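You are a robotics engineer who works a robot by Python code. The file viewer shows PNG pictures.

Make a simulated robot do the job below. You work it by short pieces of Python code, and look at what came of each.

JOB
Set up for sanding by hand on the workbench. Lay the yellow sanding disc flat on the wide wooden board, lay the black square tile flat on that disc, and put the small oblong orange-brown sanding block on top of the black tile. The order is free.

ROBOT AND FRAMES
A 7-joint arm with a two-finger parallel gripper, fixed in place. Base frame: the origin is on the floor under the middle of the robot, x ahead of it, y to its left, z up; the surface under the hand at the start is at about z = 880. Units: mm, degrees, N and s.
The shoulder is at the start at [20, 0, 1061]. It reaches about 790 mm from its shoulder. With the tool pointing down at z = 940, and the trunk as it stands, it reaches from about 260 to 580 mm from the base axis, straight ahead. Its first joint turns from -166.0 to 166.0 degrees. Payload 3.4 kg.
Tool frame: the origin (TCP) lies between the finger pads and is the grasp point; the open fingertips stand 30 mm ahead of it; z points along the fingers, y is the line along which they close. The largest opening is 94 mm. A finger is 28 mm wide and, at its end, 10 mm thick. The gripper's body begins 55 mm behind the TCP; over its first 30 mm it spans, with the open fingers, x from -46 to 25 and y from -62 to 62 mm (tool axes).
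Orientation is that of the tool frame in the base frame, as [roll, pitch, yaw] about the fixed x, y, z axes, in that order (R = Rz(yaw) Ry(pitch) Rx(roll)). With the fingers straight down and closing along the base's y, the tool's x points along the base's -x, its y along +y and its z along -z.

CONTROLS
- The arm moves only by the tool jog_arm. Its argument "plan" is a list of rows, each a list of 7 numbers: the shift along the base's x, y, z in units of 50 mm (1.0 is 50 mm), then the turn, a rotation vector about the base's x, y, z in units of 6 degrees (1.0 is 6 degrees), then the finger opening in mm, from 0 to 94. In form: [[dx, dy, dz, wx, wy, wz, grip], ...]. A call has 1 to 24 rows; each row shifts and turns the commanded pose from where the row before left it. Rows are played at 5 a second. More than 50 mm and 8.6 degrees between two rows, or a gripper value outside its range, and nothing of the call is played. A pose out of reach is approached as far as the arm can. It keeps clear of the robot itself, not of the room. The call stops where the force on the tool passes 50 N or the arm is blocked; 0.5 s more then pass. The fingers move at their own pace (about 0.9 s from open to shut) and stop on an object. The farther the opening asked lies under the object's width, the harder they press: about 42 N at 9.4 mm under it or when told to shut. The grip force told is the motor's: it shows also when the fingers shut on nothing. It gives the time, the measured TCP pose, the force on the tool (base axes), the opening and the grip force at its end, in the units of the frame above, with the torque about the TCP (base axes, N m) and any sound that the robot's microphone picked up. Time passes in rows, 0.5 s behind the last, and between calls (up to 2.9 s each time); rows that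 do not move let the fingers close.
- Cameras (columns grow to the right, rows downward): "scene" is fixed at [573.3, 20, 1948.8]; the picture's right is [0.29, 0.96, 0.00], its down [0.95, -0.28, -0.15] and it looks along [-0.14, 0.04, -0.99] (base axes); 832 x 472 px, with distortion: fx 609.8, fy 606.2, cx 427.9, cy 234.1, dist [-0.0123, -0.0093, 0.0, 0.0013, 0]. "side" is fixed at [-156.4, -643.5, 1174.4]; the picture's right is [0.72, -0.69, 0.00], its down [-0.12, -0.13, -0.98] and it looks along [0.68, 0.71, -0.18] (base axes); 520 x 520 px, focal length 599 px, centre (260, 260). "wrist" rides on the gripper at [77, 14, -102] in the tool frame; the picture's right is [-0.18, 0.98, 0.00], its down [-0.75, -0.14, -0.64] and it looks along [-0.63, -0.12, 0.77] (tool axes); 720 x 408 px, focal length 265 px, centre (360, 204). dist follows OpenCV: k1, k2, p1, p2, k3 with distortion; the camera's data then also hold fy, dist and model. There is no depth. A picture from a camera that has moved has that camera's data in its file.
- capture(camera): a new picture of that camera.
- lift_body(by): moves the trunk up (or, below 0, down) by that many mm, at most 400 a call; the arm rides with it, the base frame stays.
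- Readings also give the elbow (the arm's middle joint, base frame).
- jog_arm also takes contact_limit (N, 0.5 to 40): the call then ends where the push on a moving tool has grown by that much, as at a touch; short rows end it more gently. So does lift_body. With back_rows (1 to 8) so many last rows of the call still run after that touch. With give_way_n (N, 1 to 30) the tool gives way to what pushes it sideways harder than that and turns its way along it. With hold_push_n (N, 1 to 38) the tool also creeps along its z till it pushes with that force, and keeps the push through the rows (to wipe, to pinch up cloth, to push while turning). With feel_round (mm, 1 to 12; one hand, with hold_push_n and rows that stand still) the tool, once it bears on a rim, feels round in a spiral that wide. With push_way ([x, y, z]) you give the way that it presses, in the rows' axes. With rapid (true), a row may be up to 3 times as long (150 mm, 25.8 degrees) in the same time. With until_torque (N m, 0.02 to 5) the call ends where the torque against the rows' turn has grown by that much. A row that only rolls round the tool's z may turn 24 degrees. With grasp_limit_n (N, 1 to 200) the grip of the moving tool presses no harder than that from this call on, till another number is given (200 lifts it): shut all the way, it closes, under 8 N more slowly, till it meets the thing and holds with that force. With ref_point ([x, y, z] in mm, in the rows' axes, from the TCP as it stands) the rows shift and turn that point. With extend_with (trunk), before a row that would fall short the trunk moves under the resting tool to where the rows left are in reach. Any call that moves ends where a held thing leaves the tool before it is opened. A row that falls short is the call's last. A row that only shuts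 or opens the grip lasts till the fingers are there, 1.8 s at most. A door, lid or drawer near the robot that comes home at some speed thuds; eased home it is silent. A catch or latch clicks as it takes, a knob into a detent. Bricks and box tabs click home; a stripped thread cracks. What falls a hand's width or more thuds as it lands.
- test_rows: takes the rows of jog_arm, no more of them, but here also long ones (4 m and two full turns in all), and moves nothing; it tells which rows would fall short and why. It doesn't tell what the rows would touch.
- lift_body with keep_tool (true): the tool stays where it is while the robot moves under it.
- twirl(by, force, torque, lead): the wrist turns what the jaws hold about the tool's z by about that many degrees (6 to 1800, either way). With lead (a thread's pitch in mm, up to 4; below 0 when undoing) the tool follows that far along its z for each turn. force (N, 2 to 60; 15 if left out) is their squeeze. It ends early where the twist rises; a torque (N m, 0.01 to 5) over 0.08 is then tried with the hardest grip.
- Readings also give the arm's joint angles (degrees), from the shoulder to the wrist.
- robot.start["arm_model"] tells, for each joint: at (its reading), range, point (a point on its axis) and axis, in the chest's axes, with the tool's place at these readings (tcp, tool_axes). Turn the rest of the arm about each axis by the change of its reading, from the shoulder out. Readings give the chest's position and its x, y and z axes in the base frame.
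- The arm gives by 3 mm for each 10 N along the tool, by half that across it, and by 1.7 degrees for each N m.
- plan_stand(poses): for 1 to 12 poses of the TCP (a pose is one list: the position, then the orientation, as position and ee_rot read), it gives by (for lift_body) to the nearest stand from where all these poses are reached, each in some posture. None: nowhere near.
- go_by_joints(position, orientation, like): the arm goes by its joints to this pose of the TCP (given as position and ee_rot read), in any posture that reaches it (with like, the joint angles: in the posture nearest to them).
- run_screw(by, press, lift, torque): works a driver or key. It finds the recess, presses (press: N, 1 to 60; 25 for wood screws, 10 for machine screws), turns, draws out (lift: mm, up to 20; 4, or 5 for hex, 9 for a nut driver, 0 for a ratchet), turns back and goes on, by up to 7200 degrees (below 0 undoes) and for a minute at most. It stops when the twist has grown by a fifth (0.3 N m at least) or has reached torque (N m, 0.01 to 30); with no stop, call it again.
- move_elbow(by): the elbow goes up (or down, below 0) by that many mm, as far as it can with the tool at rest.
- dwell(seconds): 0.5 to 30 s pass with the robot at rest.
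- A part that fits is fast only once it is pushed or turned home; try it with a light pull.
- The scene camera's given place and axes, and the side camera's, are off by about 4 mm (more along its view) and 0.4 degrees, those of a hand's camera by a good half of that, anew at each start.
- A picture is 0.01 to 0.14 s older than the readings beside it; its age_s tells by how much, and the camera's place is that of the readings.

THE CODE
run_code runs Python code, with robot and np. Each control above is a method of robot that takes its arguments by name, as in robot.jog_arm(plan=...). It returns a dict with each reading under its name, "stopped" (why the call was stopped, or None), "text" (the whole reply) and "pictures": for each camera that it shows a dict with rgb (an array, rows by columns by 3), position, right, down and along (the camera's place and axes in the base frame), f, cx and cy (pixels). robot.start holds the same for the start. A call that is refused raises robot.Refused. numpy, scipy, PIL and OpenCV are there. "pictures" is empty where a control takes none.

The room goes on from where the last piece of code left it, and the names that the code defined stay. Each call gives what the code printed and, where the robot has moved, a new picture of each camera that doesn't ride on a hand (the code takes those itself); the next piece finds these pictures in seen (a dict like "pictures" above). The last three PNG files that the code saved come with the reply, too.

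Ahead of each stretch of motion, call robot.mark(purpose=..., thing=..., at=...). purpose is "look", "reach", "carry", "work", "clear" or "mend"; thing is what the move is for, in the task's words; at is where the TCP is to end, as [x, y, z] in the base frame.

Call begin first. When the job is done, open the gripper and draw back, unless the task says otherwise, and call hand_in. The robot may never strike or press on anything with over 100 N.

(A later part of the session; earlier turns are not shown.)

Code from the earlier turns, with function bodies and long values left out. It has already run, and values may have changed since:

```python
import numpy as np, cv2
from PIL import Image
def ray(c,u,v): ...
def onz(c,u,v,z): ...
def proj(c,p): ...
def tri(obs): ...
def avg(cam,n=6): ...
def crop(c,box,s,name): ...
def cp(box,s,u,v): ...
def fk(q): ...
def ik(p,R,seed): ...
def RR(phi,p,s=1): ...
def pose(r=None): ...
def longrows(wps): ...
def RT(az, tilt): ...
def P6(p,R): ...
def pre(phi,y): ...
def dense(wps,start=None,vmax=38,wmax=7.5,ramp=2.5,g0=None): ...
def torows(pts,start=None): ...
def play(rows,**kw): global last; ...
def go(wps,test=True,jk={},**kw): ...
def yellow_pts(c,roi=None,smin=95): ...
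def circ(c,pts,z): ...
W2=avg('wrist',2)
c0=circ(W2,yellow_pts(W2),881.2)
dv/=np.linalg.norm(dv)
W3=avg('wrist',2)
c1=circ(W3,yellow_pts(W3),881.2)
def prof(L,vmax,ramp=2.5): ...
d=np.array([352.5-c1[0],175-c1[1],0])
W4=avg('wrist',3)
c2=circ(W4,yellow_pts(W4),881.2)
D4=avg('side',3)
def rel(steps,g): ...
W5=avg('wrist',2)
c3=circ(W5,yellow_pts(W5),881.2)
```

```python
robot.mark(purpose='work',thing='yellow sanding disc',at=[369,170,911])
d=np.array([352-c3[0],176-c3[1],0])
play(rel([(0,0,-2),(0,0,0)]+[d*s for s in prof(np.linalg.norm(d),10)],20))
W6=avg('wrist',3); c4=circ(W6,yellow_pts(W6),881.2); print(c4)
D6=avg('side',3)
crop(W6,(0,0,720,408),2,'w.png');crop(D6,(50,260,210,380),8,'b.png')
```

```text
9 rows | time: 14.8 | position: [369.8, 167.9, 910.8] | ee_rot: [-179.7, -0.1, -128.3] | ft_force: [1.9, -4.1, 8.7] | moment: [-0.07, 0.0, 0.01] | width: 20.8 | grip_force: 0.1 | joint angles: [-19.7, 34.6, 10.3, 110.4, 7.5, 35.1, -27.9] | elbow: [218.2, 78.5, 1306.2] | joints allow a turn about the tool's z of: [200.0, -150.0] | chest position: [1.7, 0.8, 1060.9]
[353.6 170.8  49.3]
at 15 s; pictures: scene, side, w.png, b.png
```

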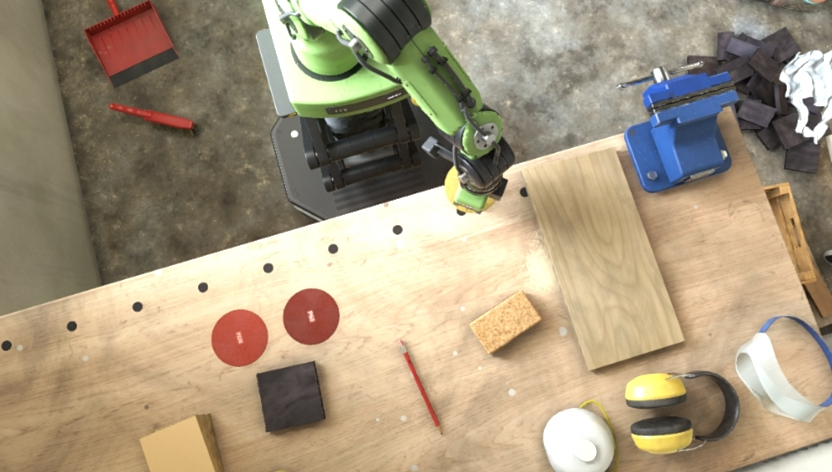

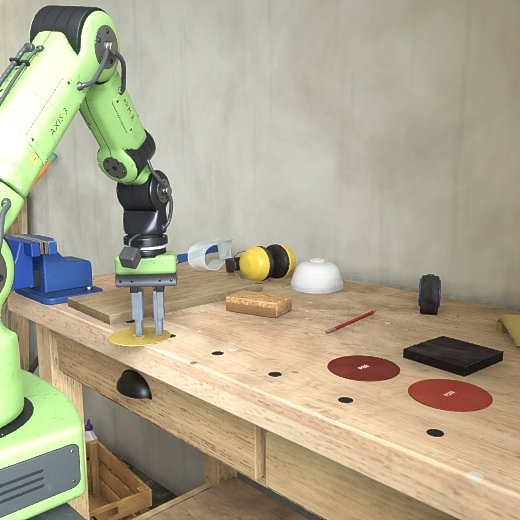

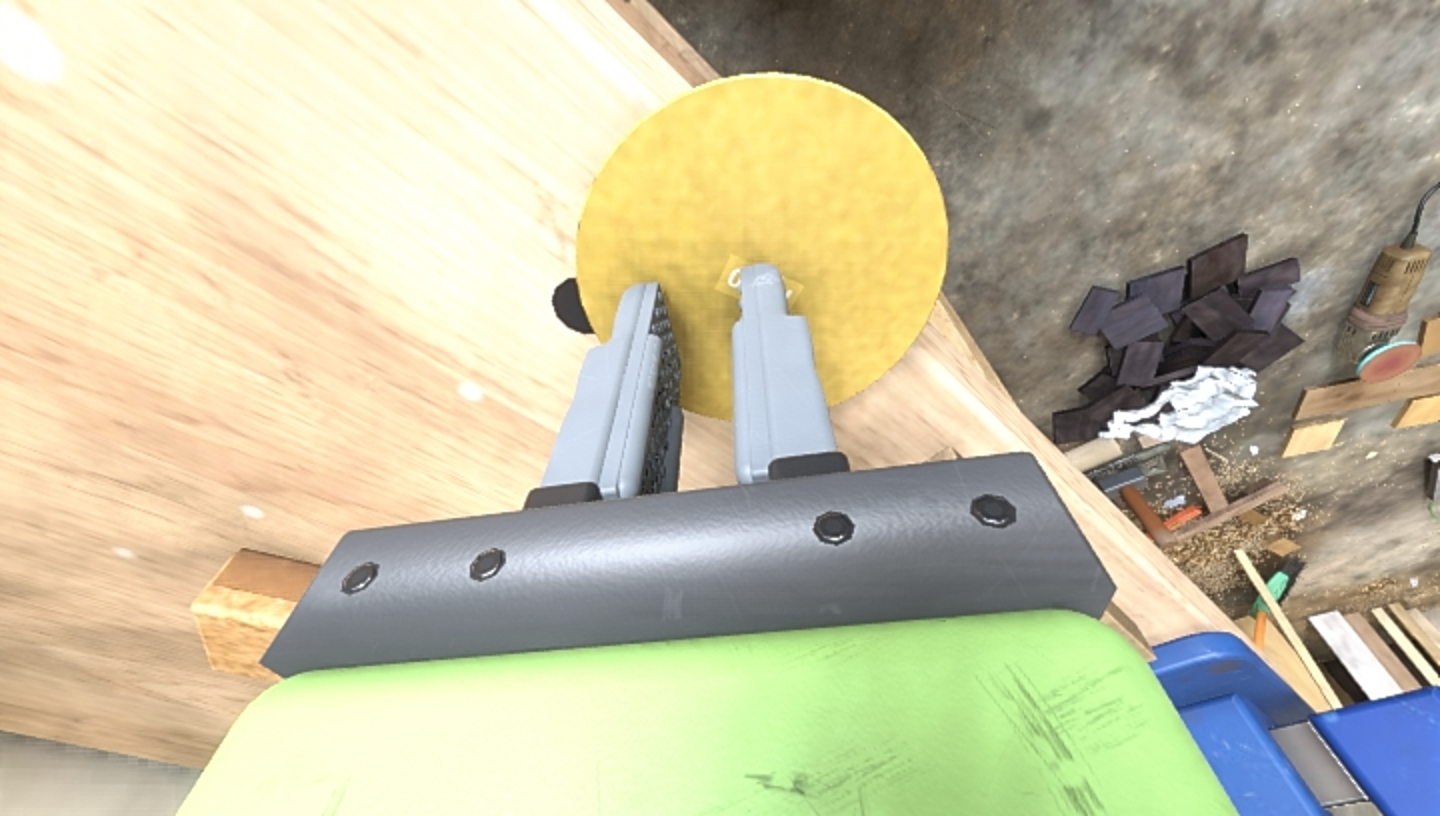

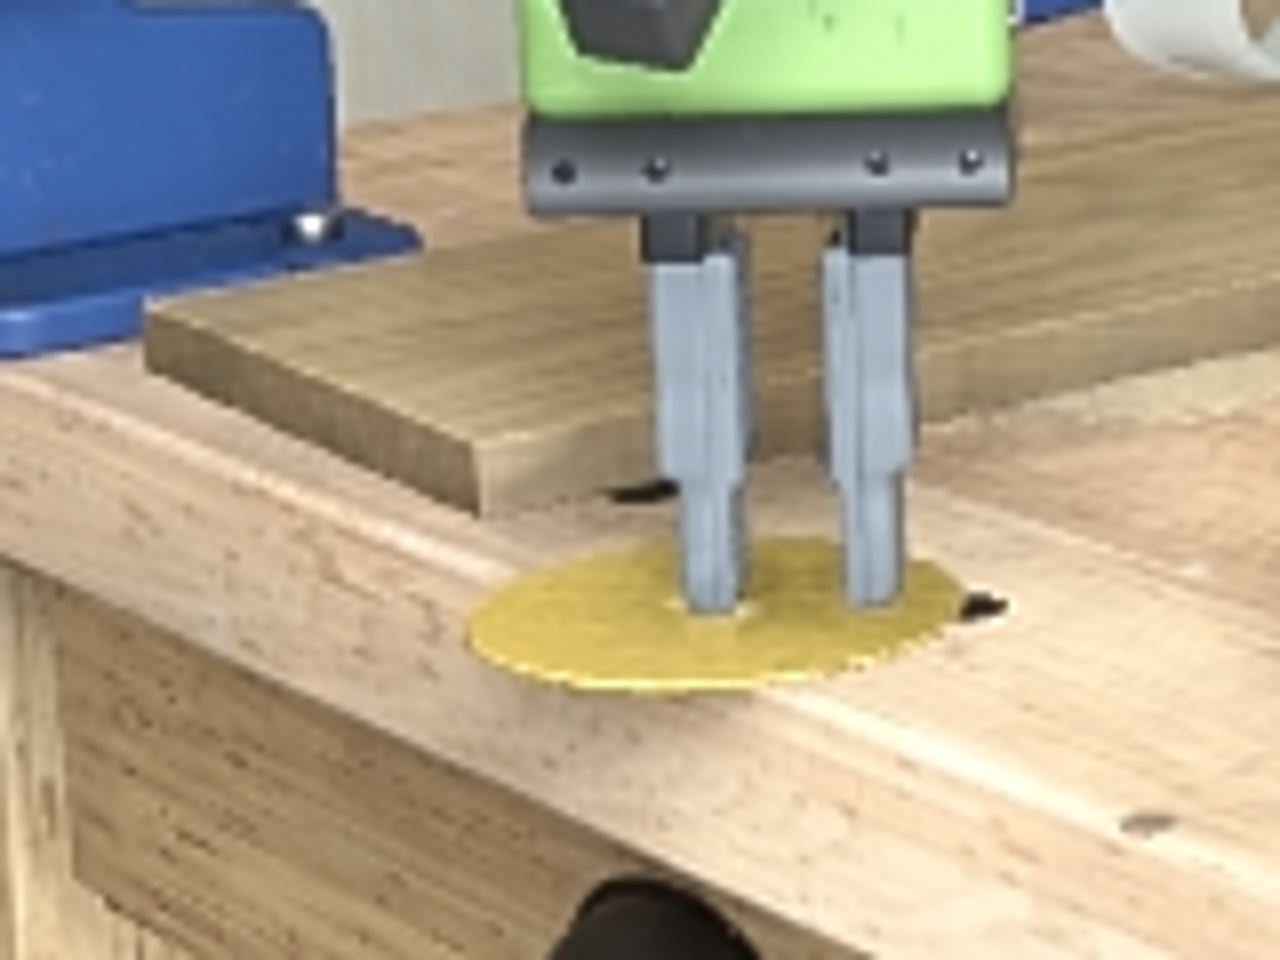

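```python
PHI=-39
Rh=RR(PHI,0,-1); f=Rh[:,2]; T=np.array([326.0,183.5,881.0])
def tipw(t,R,g): return (np.array(t,float)-30*R[:,2],R,g)
p,R=pose(); st=(p+[-0.3,0.6,-2.4],RR(-38,90,-1))
w=[(p+[0,0,10],RR(-38,90,-1),21)]+[tipw(T-b*f+[0,0,u],RR(PHI,pp,-1),21) for pp,b,u in [(65,-25,26),(40,10,31),(20,28,23),(6,30,5),(0,28,0)]]
robot.mark(purpose='reach',thing='yellow sanding disc',at=[float(x) for x in T-30*f])
r=go(w,start=st,wmax=7)
cmd=(w[-1][0],w[-1][1]); print(cmd[0])
W7=avg('wrist',3);D7=avg('side',3);S7=avg('scene',3)
crop(W7,(0,0,720,408),2,'w.png');crop(D7,(20,260,180,380),8,'b.png');crop(S7,(400,100,560,230),8,'c.png')
```

```text
15 rows | time: 18.2 | position: [279.0, 223.5, 879.2] | ee_rot: [-90.5, -0.2, -128.9] | ft_force: [0.3, 0.1, -0.6] | moment: [-0.01, 0.03, -0.03] | width: 21.3 | grip_force: 0.0 | joint angles: [-92.4, 82.7, -10.7, 100.3, 76.4, 39.2, 4.0] | elbow: [15.3, 322.1, 1068.7] | joints allow a turn about the tool's z of: [170.0, -10.0] | chest position: [0.8, 2.9, 1061.5]
[280.9 220.  881. ]
at 18 s; pictures: scene, side, w.png, b.png, c.png
```

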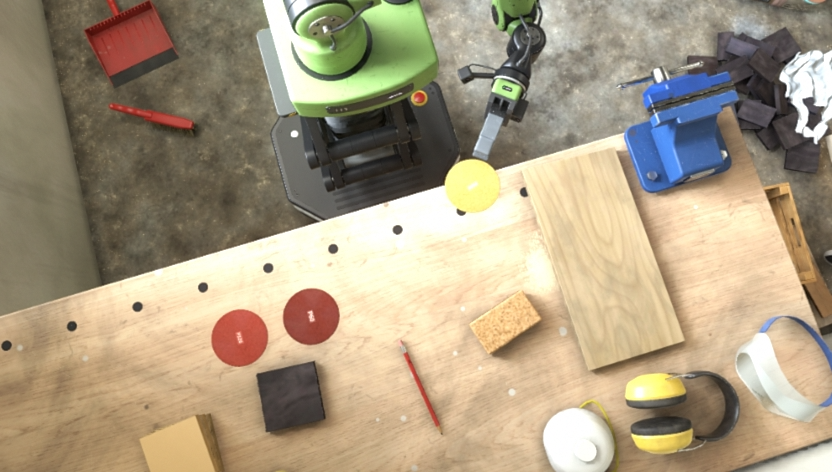

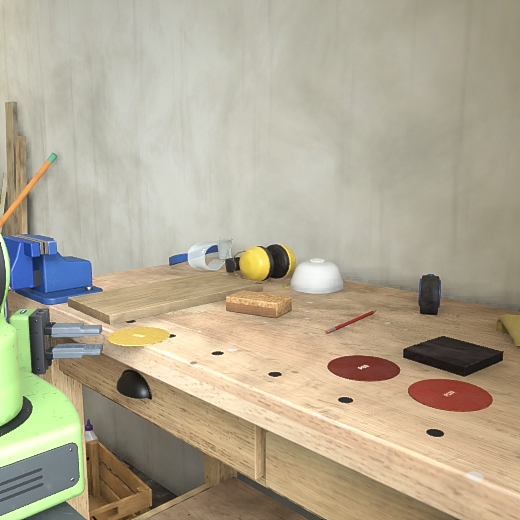

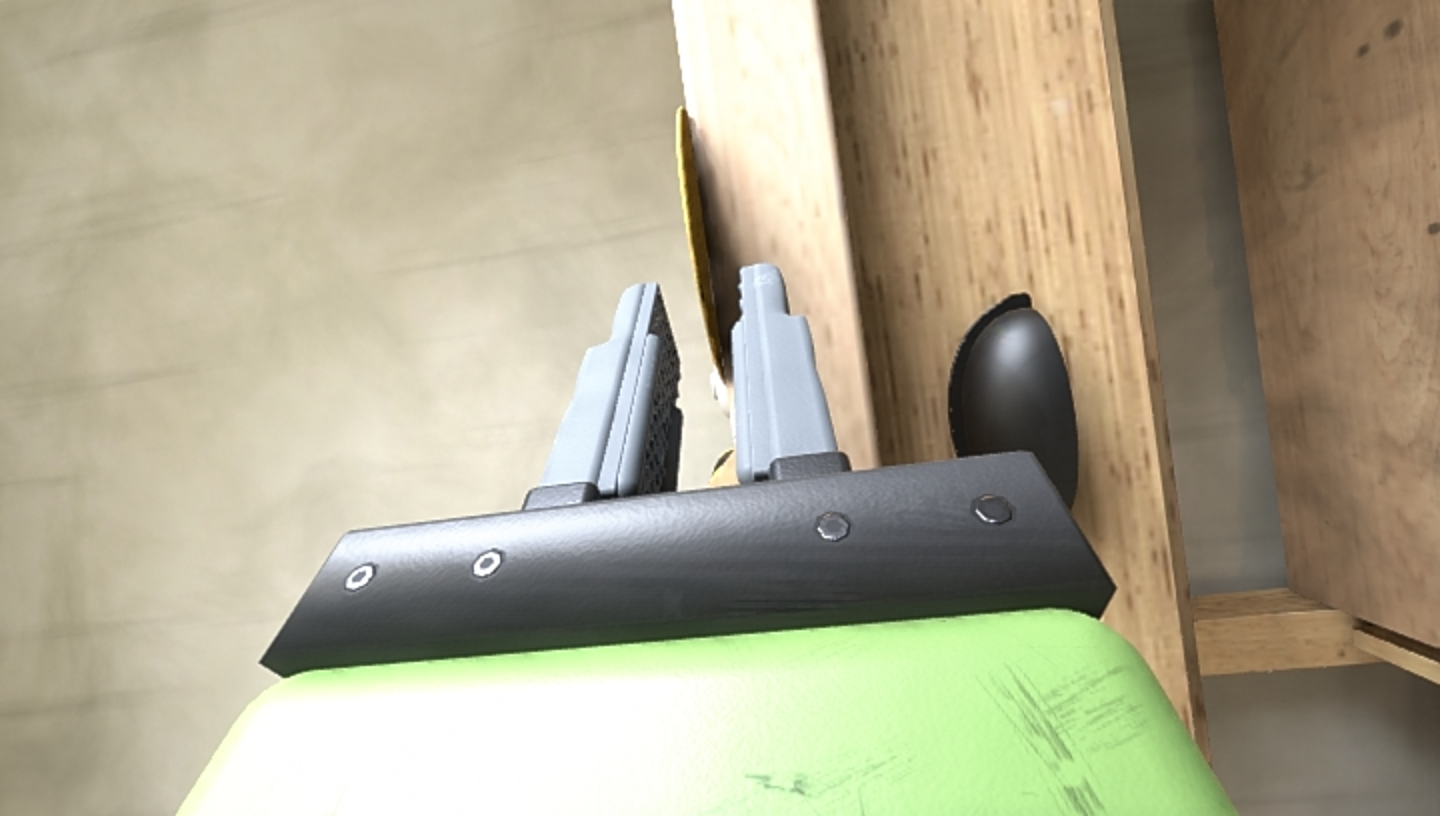

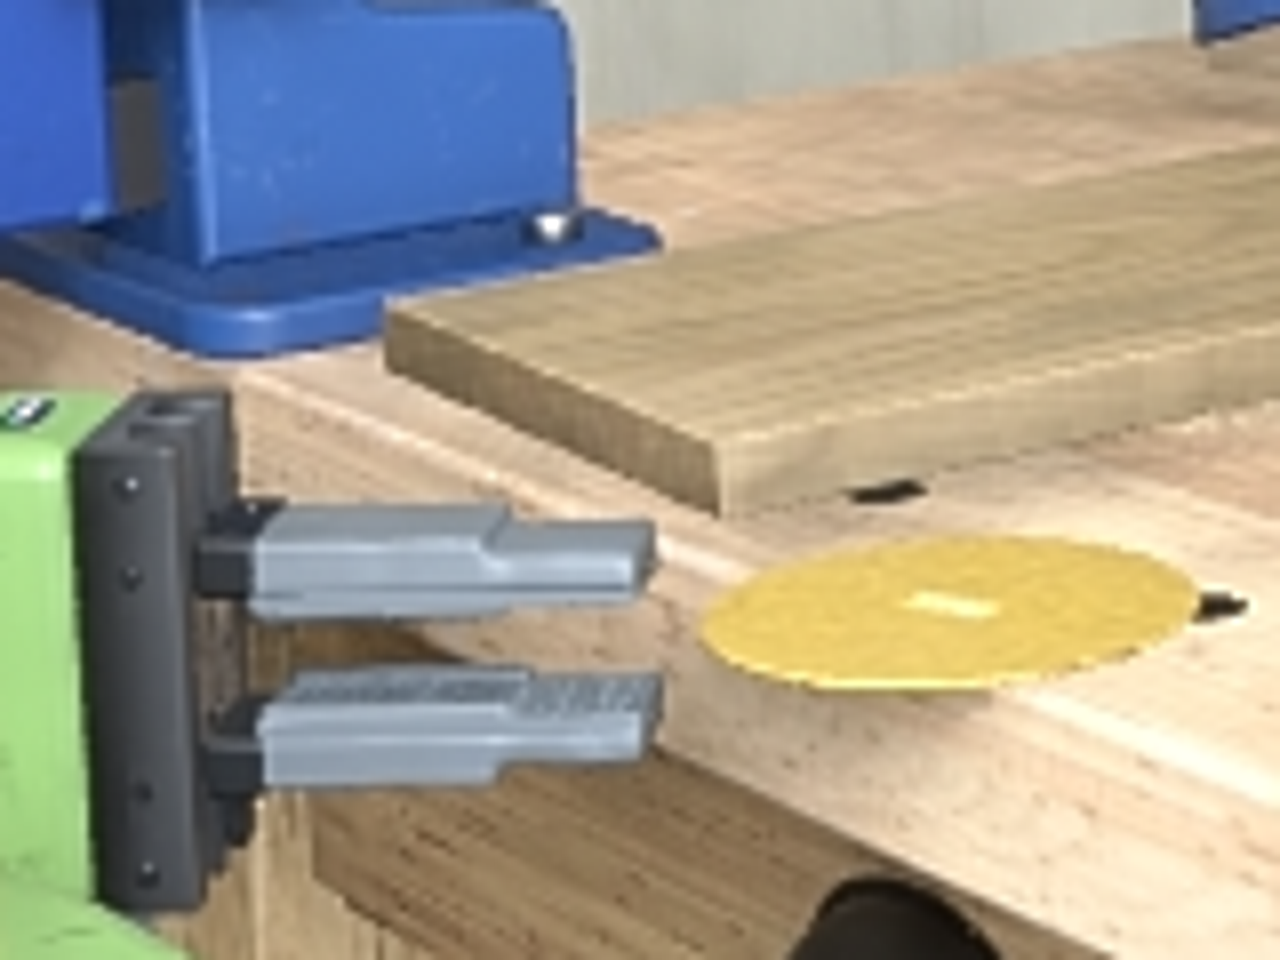

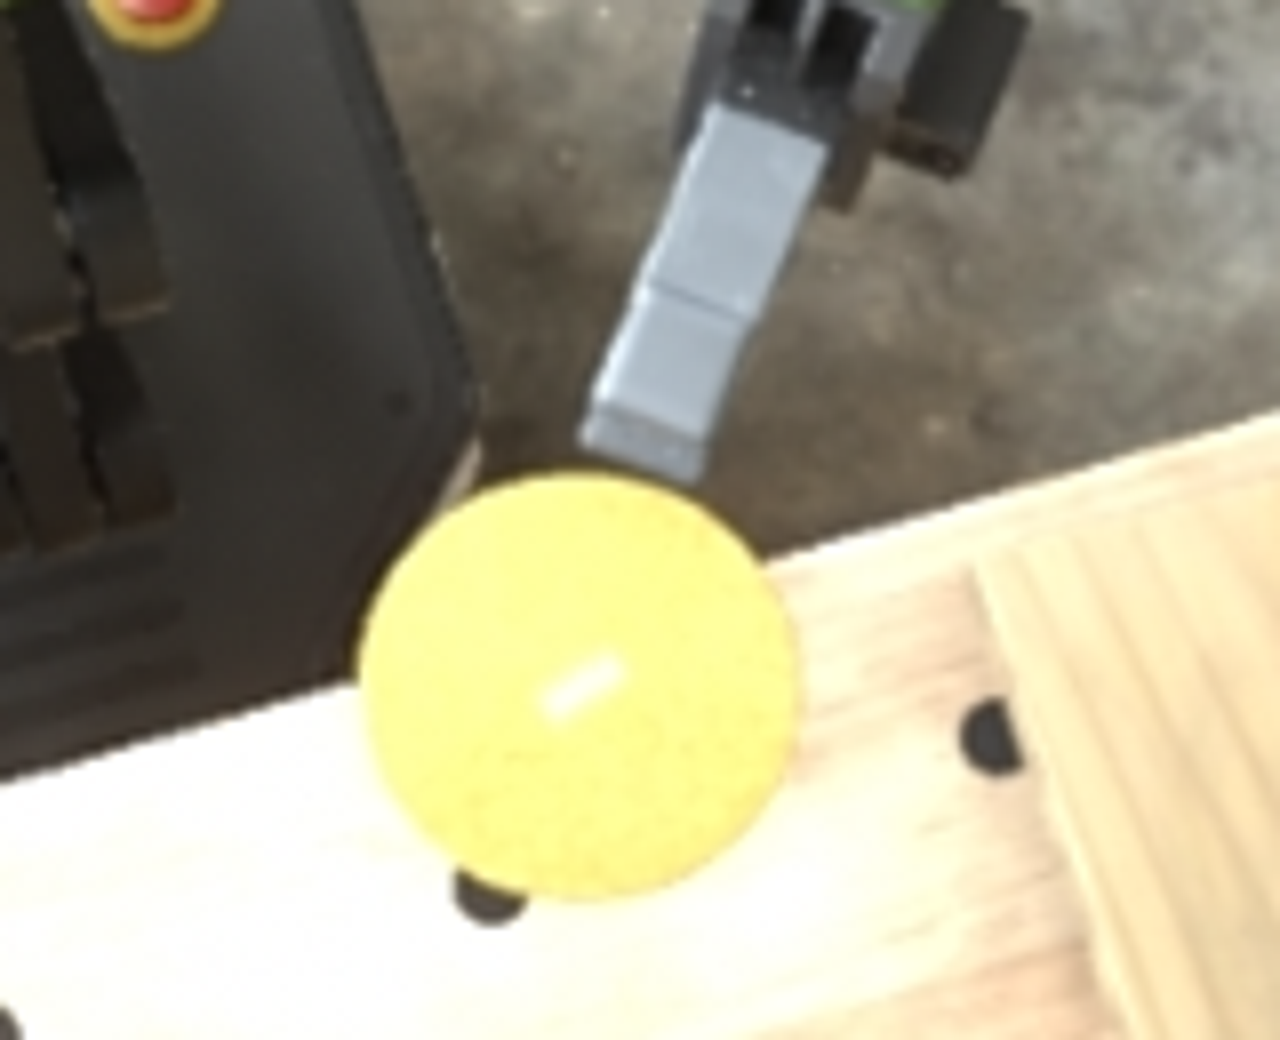

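```python
bx=(400,100)
p,R=pose(); tip=p+30*R[:,2]; print('tip',tip)
a=[onz(S7,*cp(bx,8,*q),868.3) for q in [(578,440),(697,482)]]; print(a,np.mean(a,0))
a=[onz(S7,*cp(bx,8,*q),899) for q in [(592,400),(708,440)]]; print(a,np.mean(a,0))
print('edge',[onz(S7,*cp(bx,8,*q),880) for q in [(0,785),(355,683),(765,562),(1280,412)]])
print('disc',circ(S7,yellow_pts(S7,(440,150,505,220),70),881))
print('board',onz(S7,*cp(bx,8,978,565),896))
im=cv2.resize(W7['rgb'],None,fx=4,fy=4,interpolation=cv2.INTER_CUBIC)
for t in np.linspace(np.radians(105),np.radians(255),25):
    u=4*proj(W7,[353.6+50*np.cos(t),171+50*np.sin(t),881.3]); cv2.circle(im,tuple(int(x) for x in u),2,(0,0,255),-1)
for y in range(40,260,10):
    u=4*proj(W7,[338,y,880]); cv2.circle(im,tuple(int(x) for x in u),2,(255,0,0),-1)
for y in (-10.6,10.6):
  for z in (30,20,10):
    u=4*proj(W7,p+R@np.array([14,y,z])); cv2.circle(im,tuple(int(x) for x in u),2,(0,255,0),-1)
Image.fromarray(im[0:900,1100:1800]).save('w.png')
crop(S7,(500,130,640,210),10,'c.png')
```

```text
tip [302.3 204.7 878.9]
[array([301.5, 185.8, 868.3]), array([318.8, 208.8, 868.3])] [310.2 197.3 868.3]
[array([301.3, 186.8, 899. ]), array([317.5, 208.7, 899. ])] [309.4 197.8 899. ]
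edge [array([343.9,  36.5, 880. ]), array([344.1, 119.3, 880. ]), array([343.7, 215.9, 880. ]), array([343.6, 338. , 880. ])]
disc [359.1 167.8  49.2]
board [361.3 257.9 896. ]
at 18 s; pictures: w.png, c.png
```

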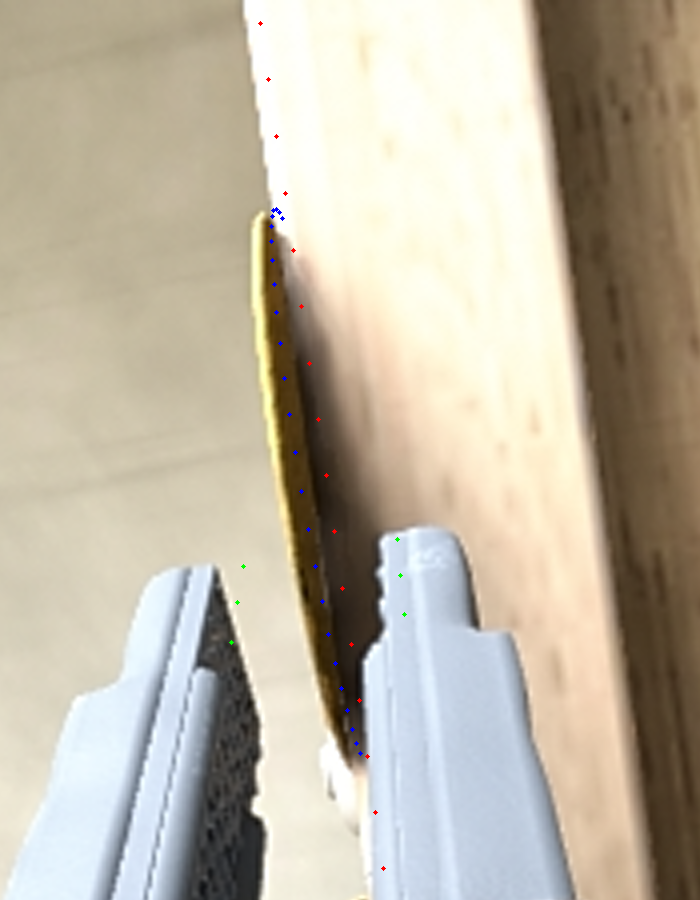

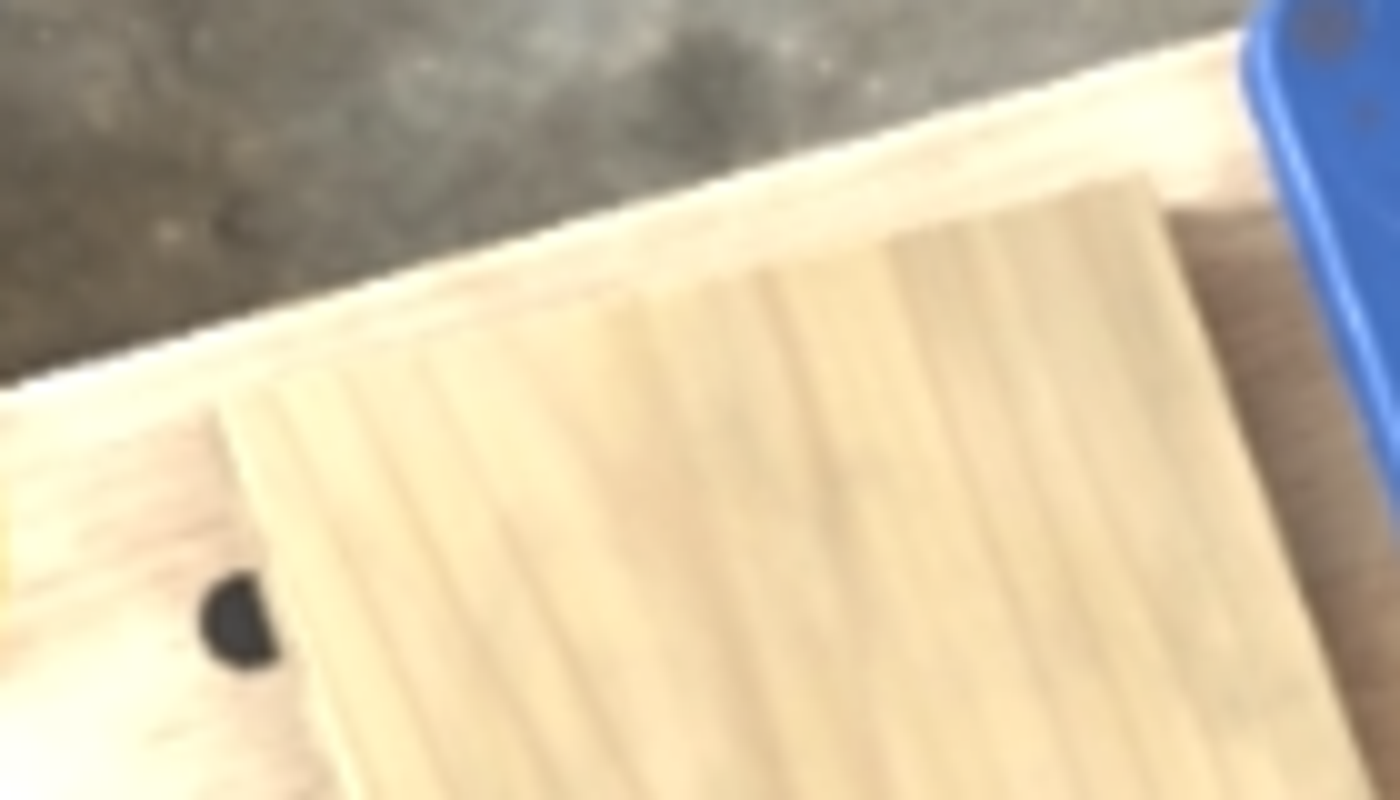

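```python
d=np.array([22,-16.5,2.3])
play(rel([d*s for s in prof(27.6,10,2)],21)+rel([(0,0,0)],0)+rel([(0,0,0)],0))
cmd=(cmd[0]+d,cmd[1])
W8=avg('wrist',3);D8=avg('side',3);S8=avg('scene',3)
print('disc',circ(S8,yellow_pts(S8,(440,150,505,220),70),881))
print('board',[onz(S7,*cp((500,130),10,*q),896.5) for q in [(222,398),(1147,172)]])
crop(W8,(0,0,720,408),2,'w.png');crop(D8,(20,260,180,380),8,'b.png');crop(S8,(400,100,560,230),8,'c.png')
```

```text
6 rows | time: 20.2 | position: [301.9, 207.5, 880.8] | ee_rot: [-90.2, -0.2, -129.0] | ft_force: [0.5, -0.1, 2.0] | mean force: [0.63, 0.18, 2.06] | moment: [0.04, -0.11, 0.0] | width: 0.0 | grip_force: 41.3 | joint angles: [-92.7, 82.6, -17.3, 104.7, 67.4, 36.9, 8.4] | elbow: [17.0, 324.3, 1071.8] | joints allow a turn about the tool's z of: [160.0, -10.0] | chest position: [0.2, 1.9, 1059.5]
disc [359.2 167.7  49.3]
board [array([360. , 258.2, 896.5]), array([367.5, 429.2, 896.5])]
at 20 s; pictures: scene, side, w.png, b.png, c.png
```

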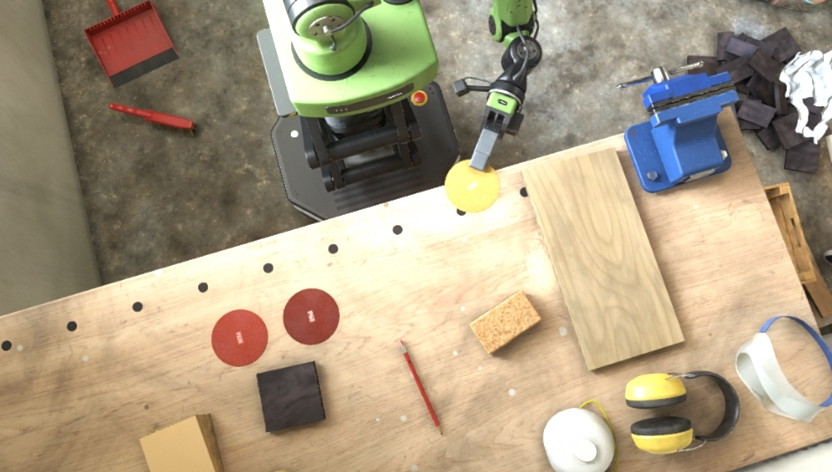

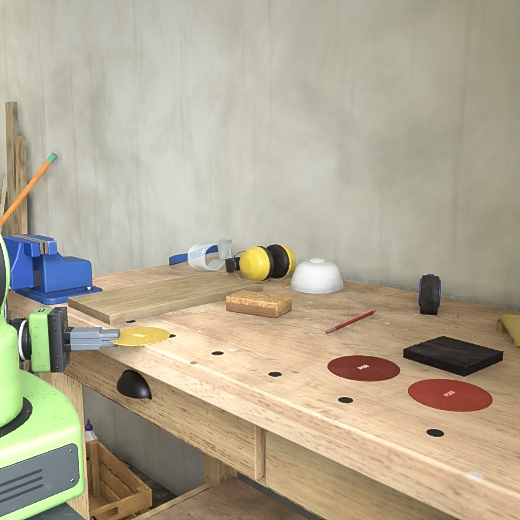

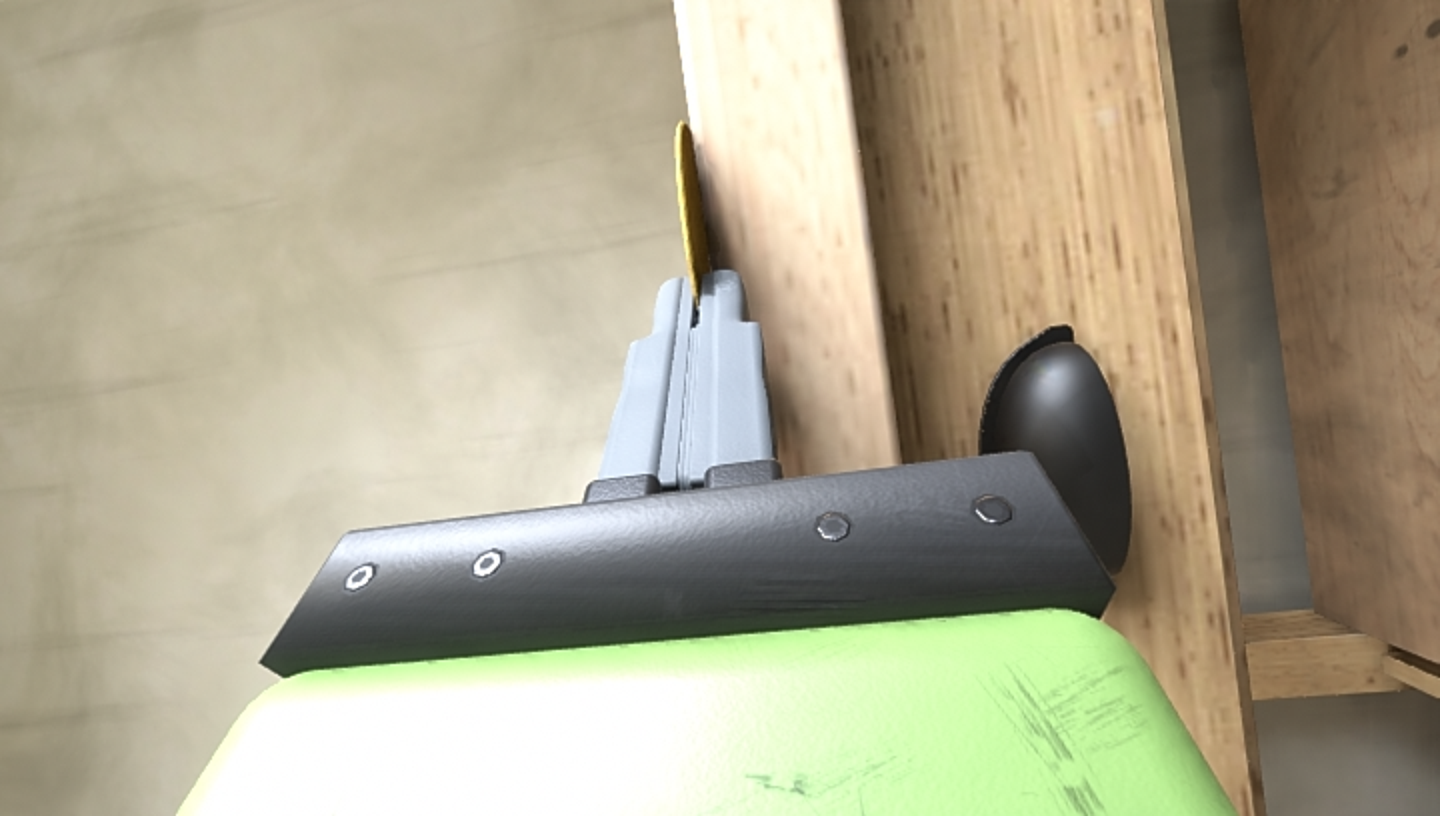

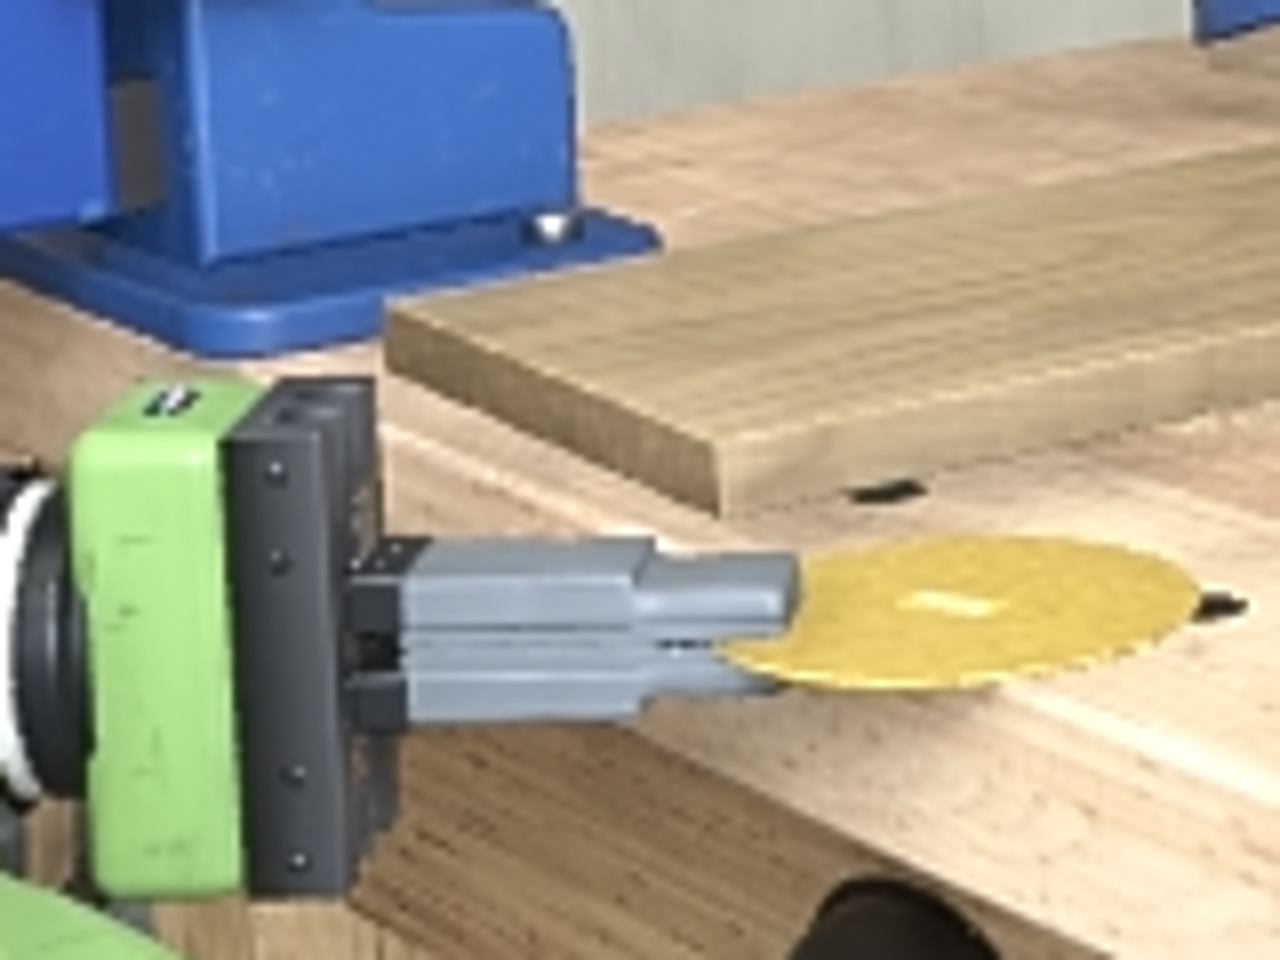

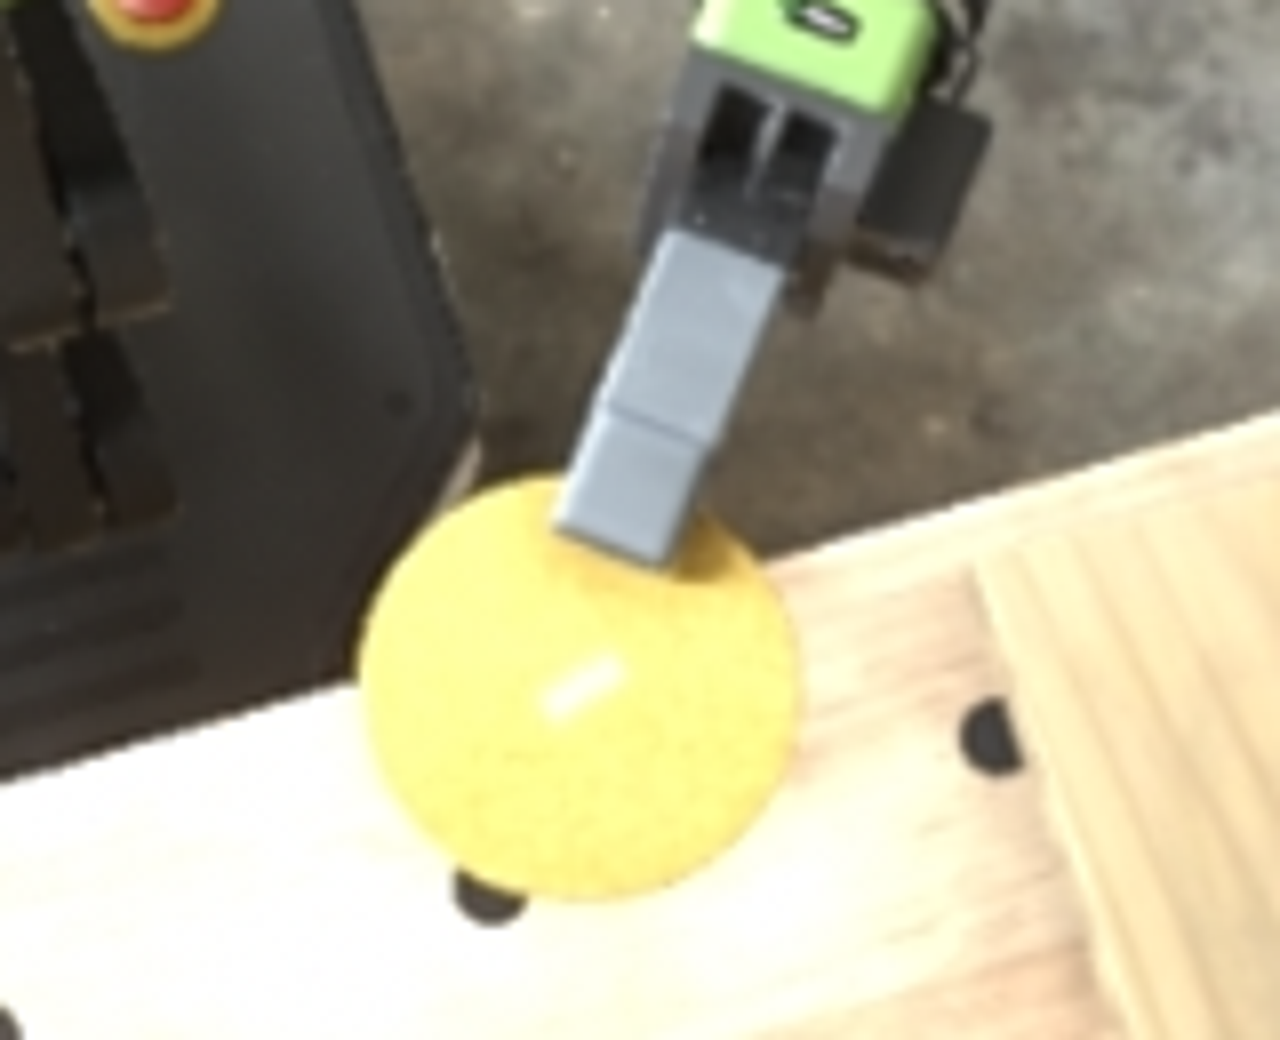

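```python
PB=-10; Rb=RR(PB,0,-1); fb=Rb[:,2]; TB=np.array([347.5,347,897.2])
p,R=pose(); st=(p+[0,0,-0.3],cmd[1])
robot.mark(purpose='carry',thing='yellow sanding disc',at=[float(x) for x in TB-30*fb])
tip=p+30*R[:,2]
w=[tipw(tip+[0,5,18],RR(-39,0,-1),0),tipw([333,235,913],RR(-31,0,-1),0),tipw([346,335,913],RR(-12,0,-1),0),tipw(TB+[0,0,7],Rb,0)]
r=go(w,start=st,vmax=30,g0=0)
cmd=(w[-1][0],w[-1][1]); print(cmd[0])
W9=avg('wrist',3);D9=avg('side',3);S9=avg('scene',3)
crop(W9,(0,0,720,408),2,'w.png');crop(D9,(20,240,180,360),8,'b.png');crop(S9,(490,80,650,210),8,'c.png')
```

```text
8 rows | time: 22.9 | position: [318.3, 350.7, 903.3] | ee_rot: [-90.3, -0.2, -99.8] | ft_force: [0.2, 0.3, 0.0] | moment: [0.03, 0.0, -0.02] | width: 0.0 | grip_force: 42.1 | joint angles: [-92.7, 80.4, -11.1, 92.8, 80.1, 11.9, -6.9] | elbow: [11.9, 321.2, 1082.1] | joints allow a turn about the tool's z of: [180.0, -10.0] | chest position: [0.2, 2.1, 1059.9]
[318.  352.2 904.2]
at 23 s; pictures: scene, side, w.png, b.png, c.png
```

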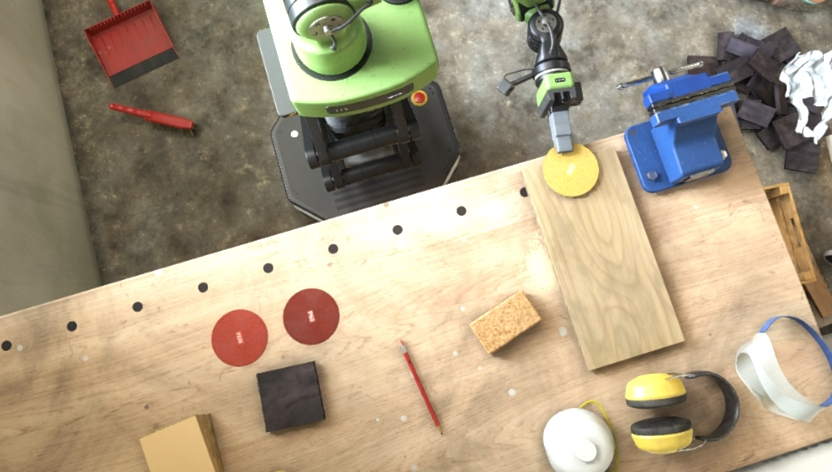

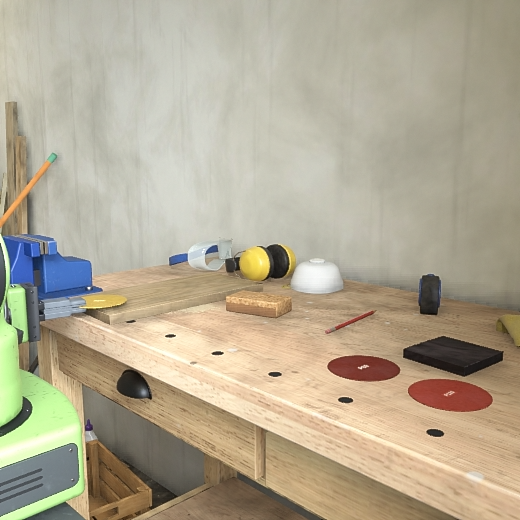

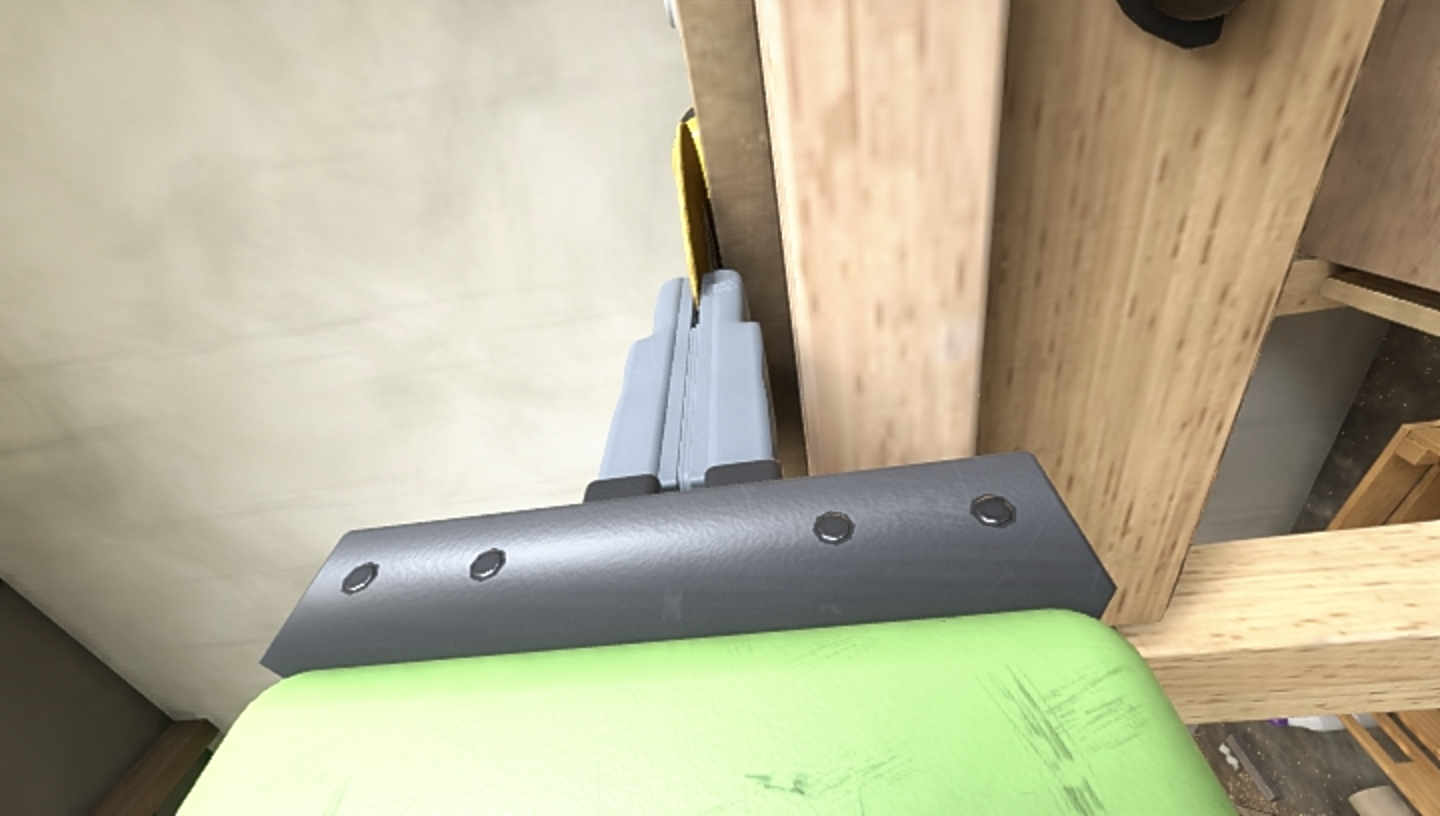

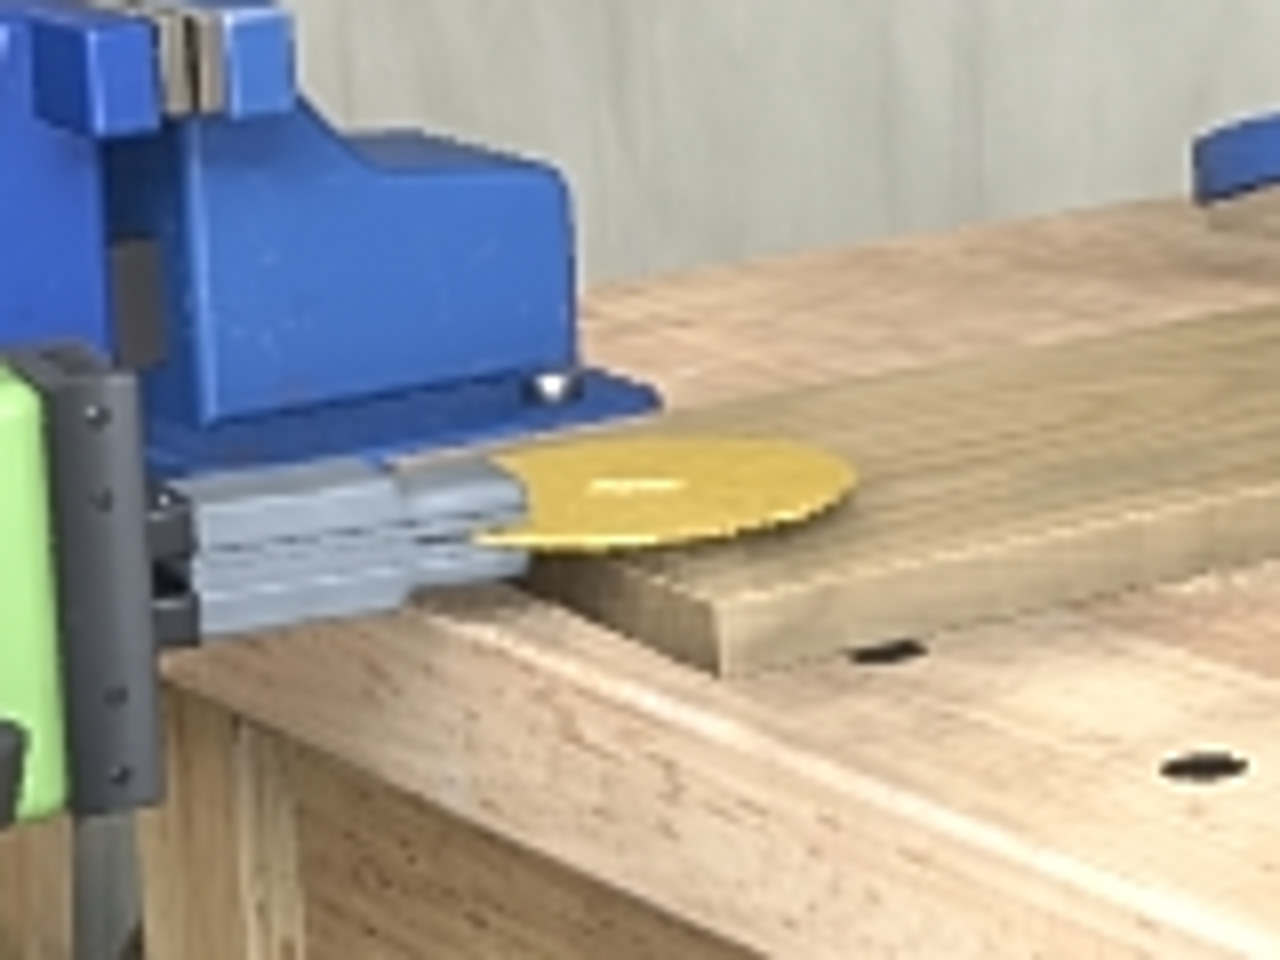

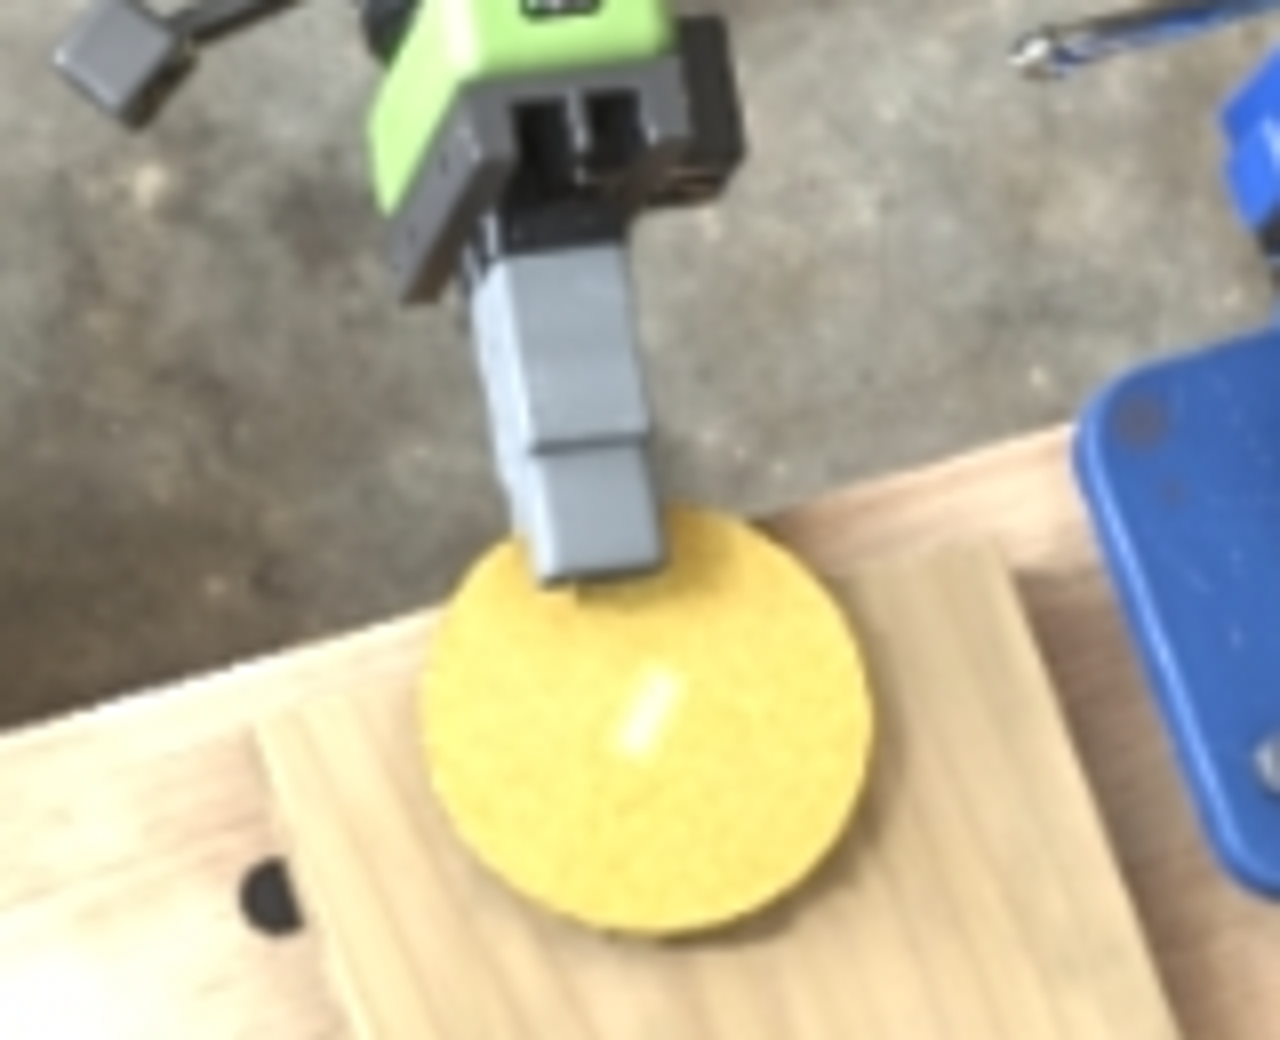

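```python
play(rel([(0,0,-2)]*2+[(0,0,-0.8)]*7,0),contact_limit=2)
W10=avg('wrist',3);D10=avg('side',3);S10=avg('scene',3)
print('disc',circ(S10,yellow_pts(S10,(535,135,605,205),115),897))
crop(W10,(260,0,460,260),4,'w.png');crop(D10,(20,240,180,360),8,'b.png')
```

```text
9 rows | time: 24.4 | position: [319.0, 351.1, 899.0] | ee_rot: [-90.2, -0.1, -99.8] | ft_force: [0.1, 0.7, 1.5] | moment: [0.04, -0.04, -0.02] | width: 0.0 | grip_force: 41.9 | joint angles: [-92.7, 81.4, -11.2, 91.8, 80.1, 12.1, -6.8] | elbow: [8.3, 323.3, 1073.1] | joints allow a turn about the tool's z of: [180.0, 0.0] | chest position: [0.1, 2.0, 1059.9] | stopped in row 5: the force on the tool changed by as much as was asked; the commanded pose now lies on the row's line, as far along as the tool got
disc [387.1 340.2  45.7]
at 24 s; pictures: scene, side, w.png, b.png
```

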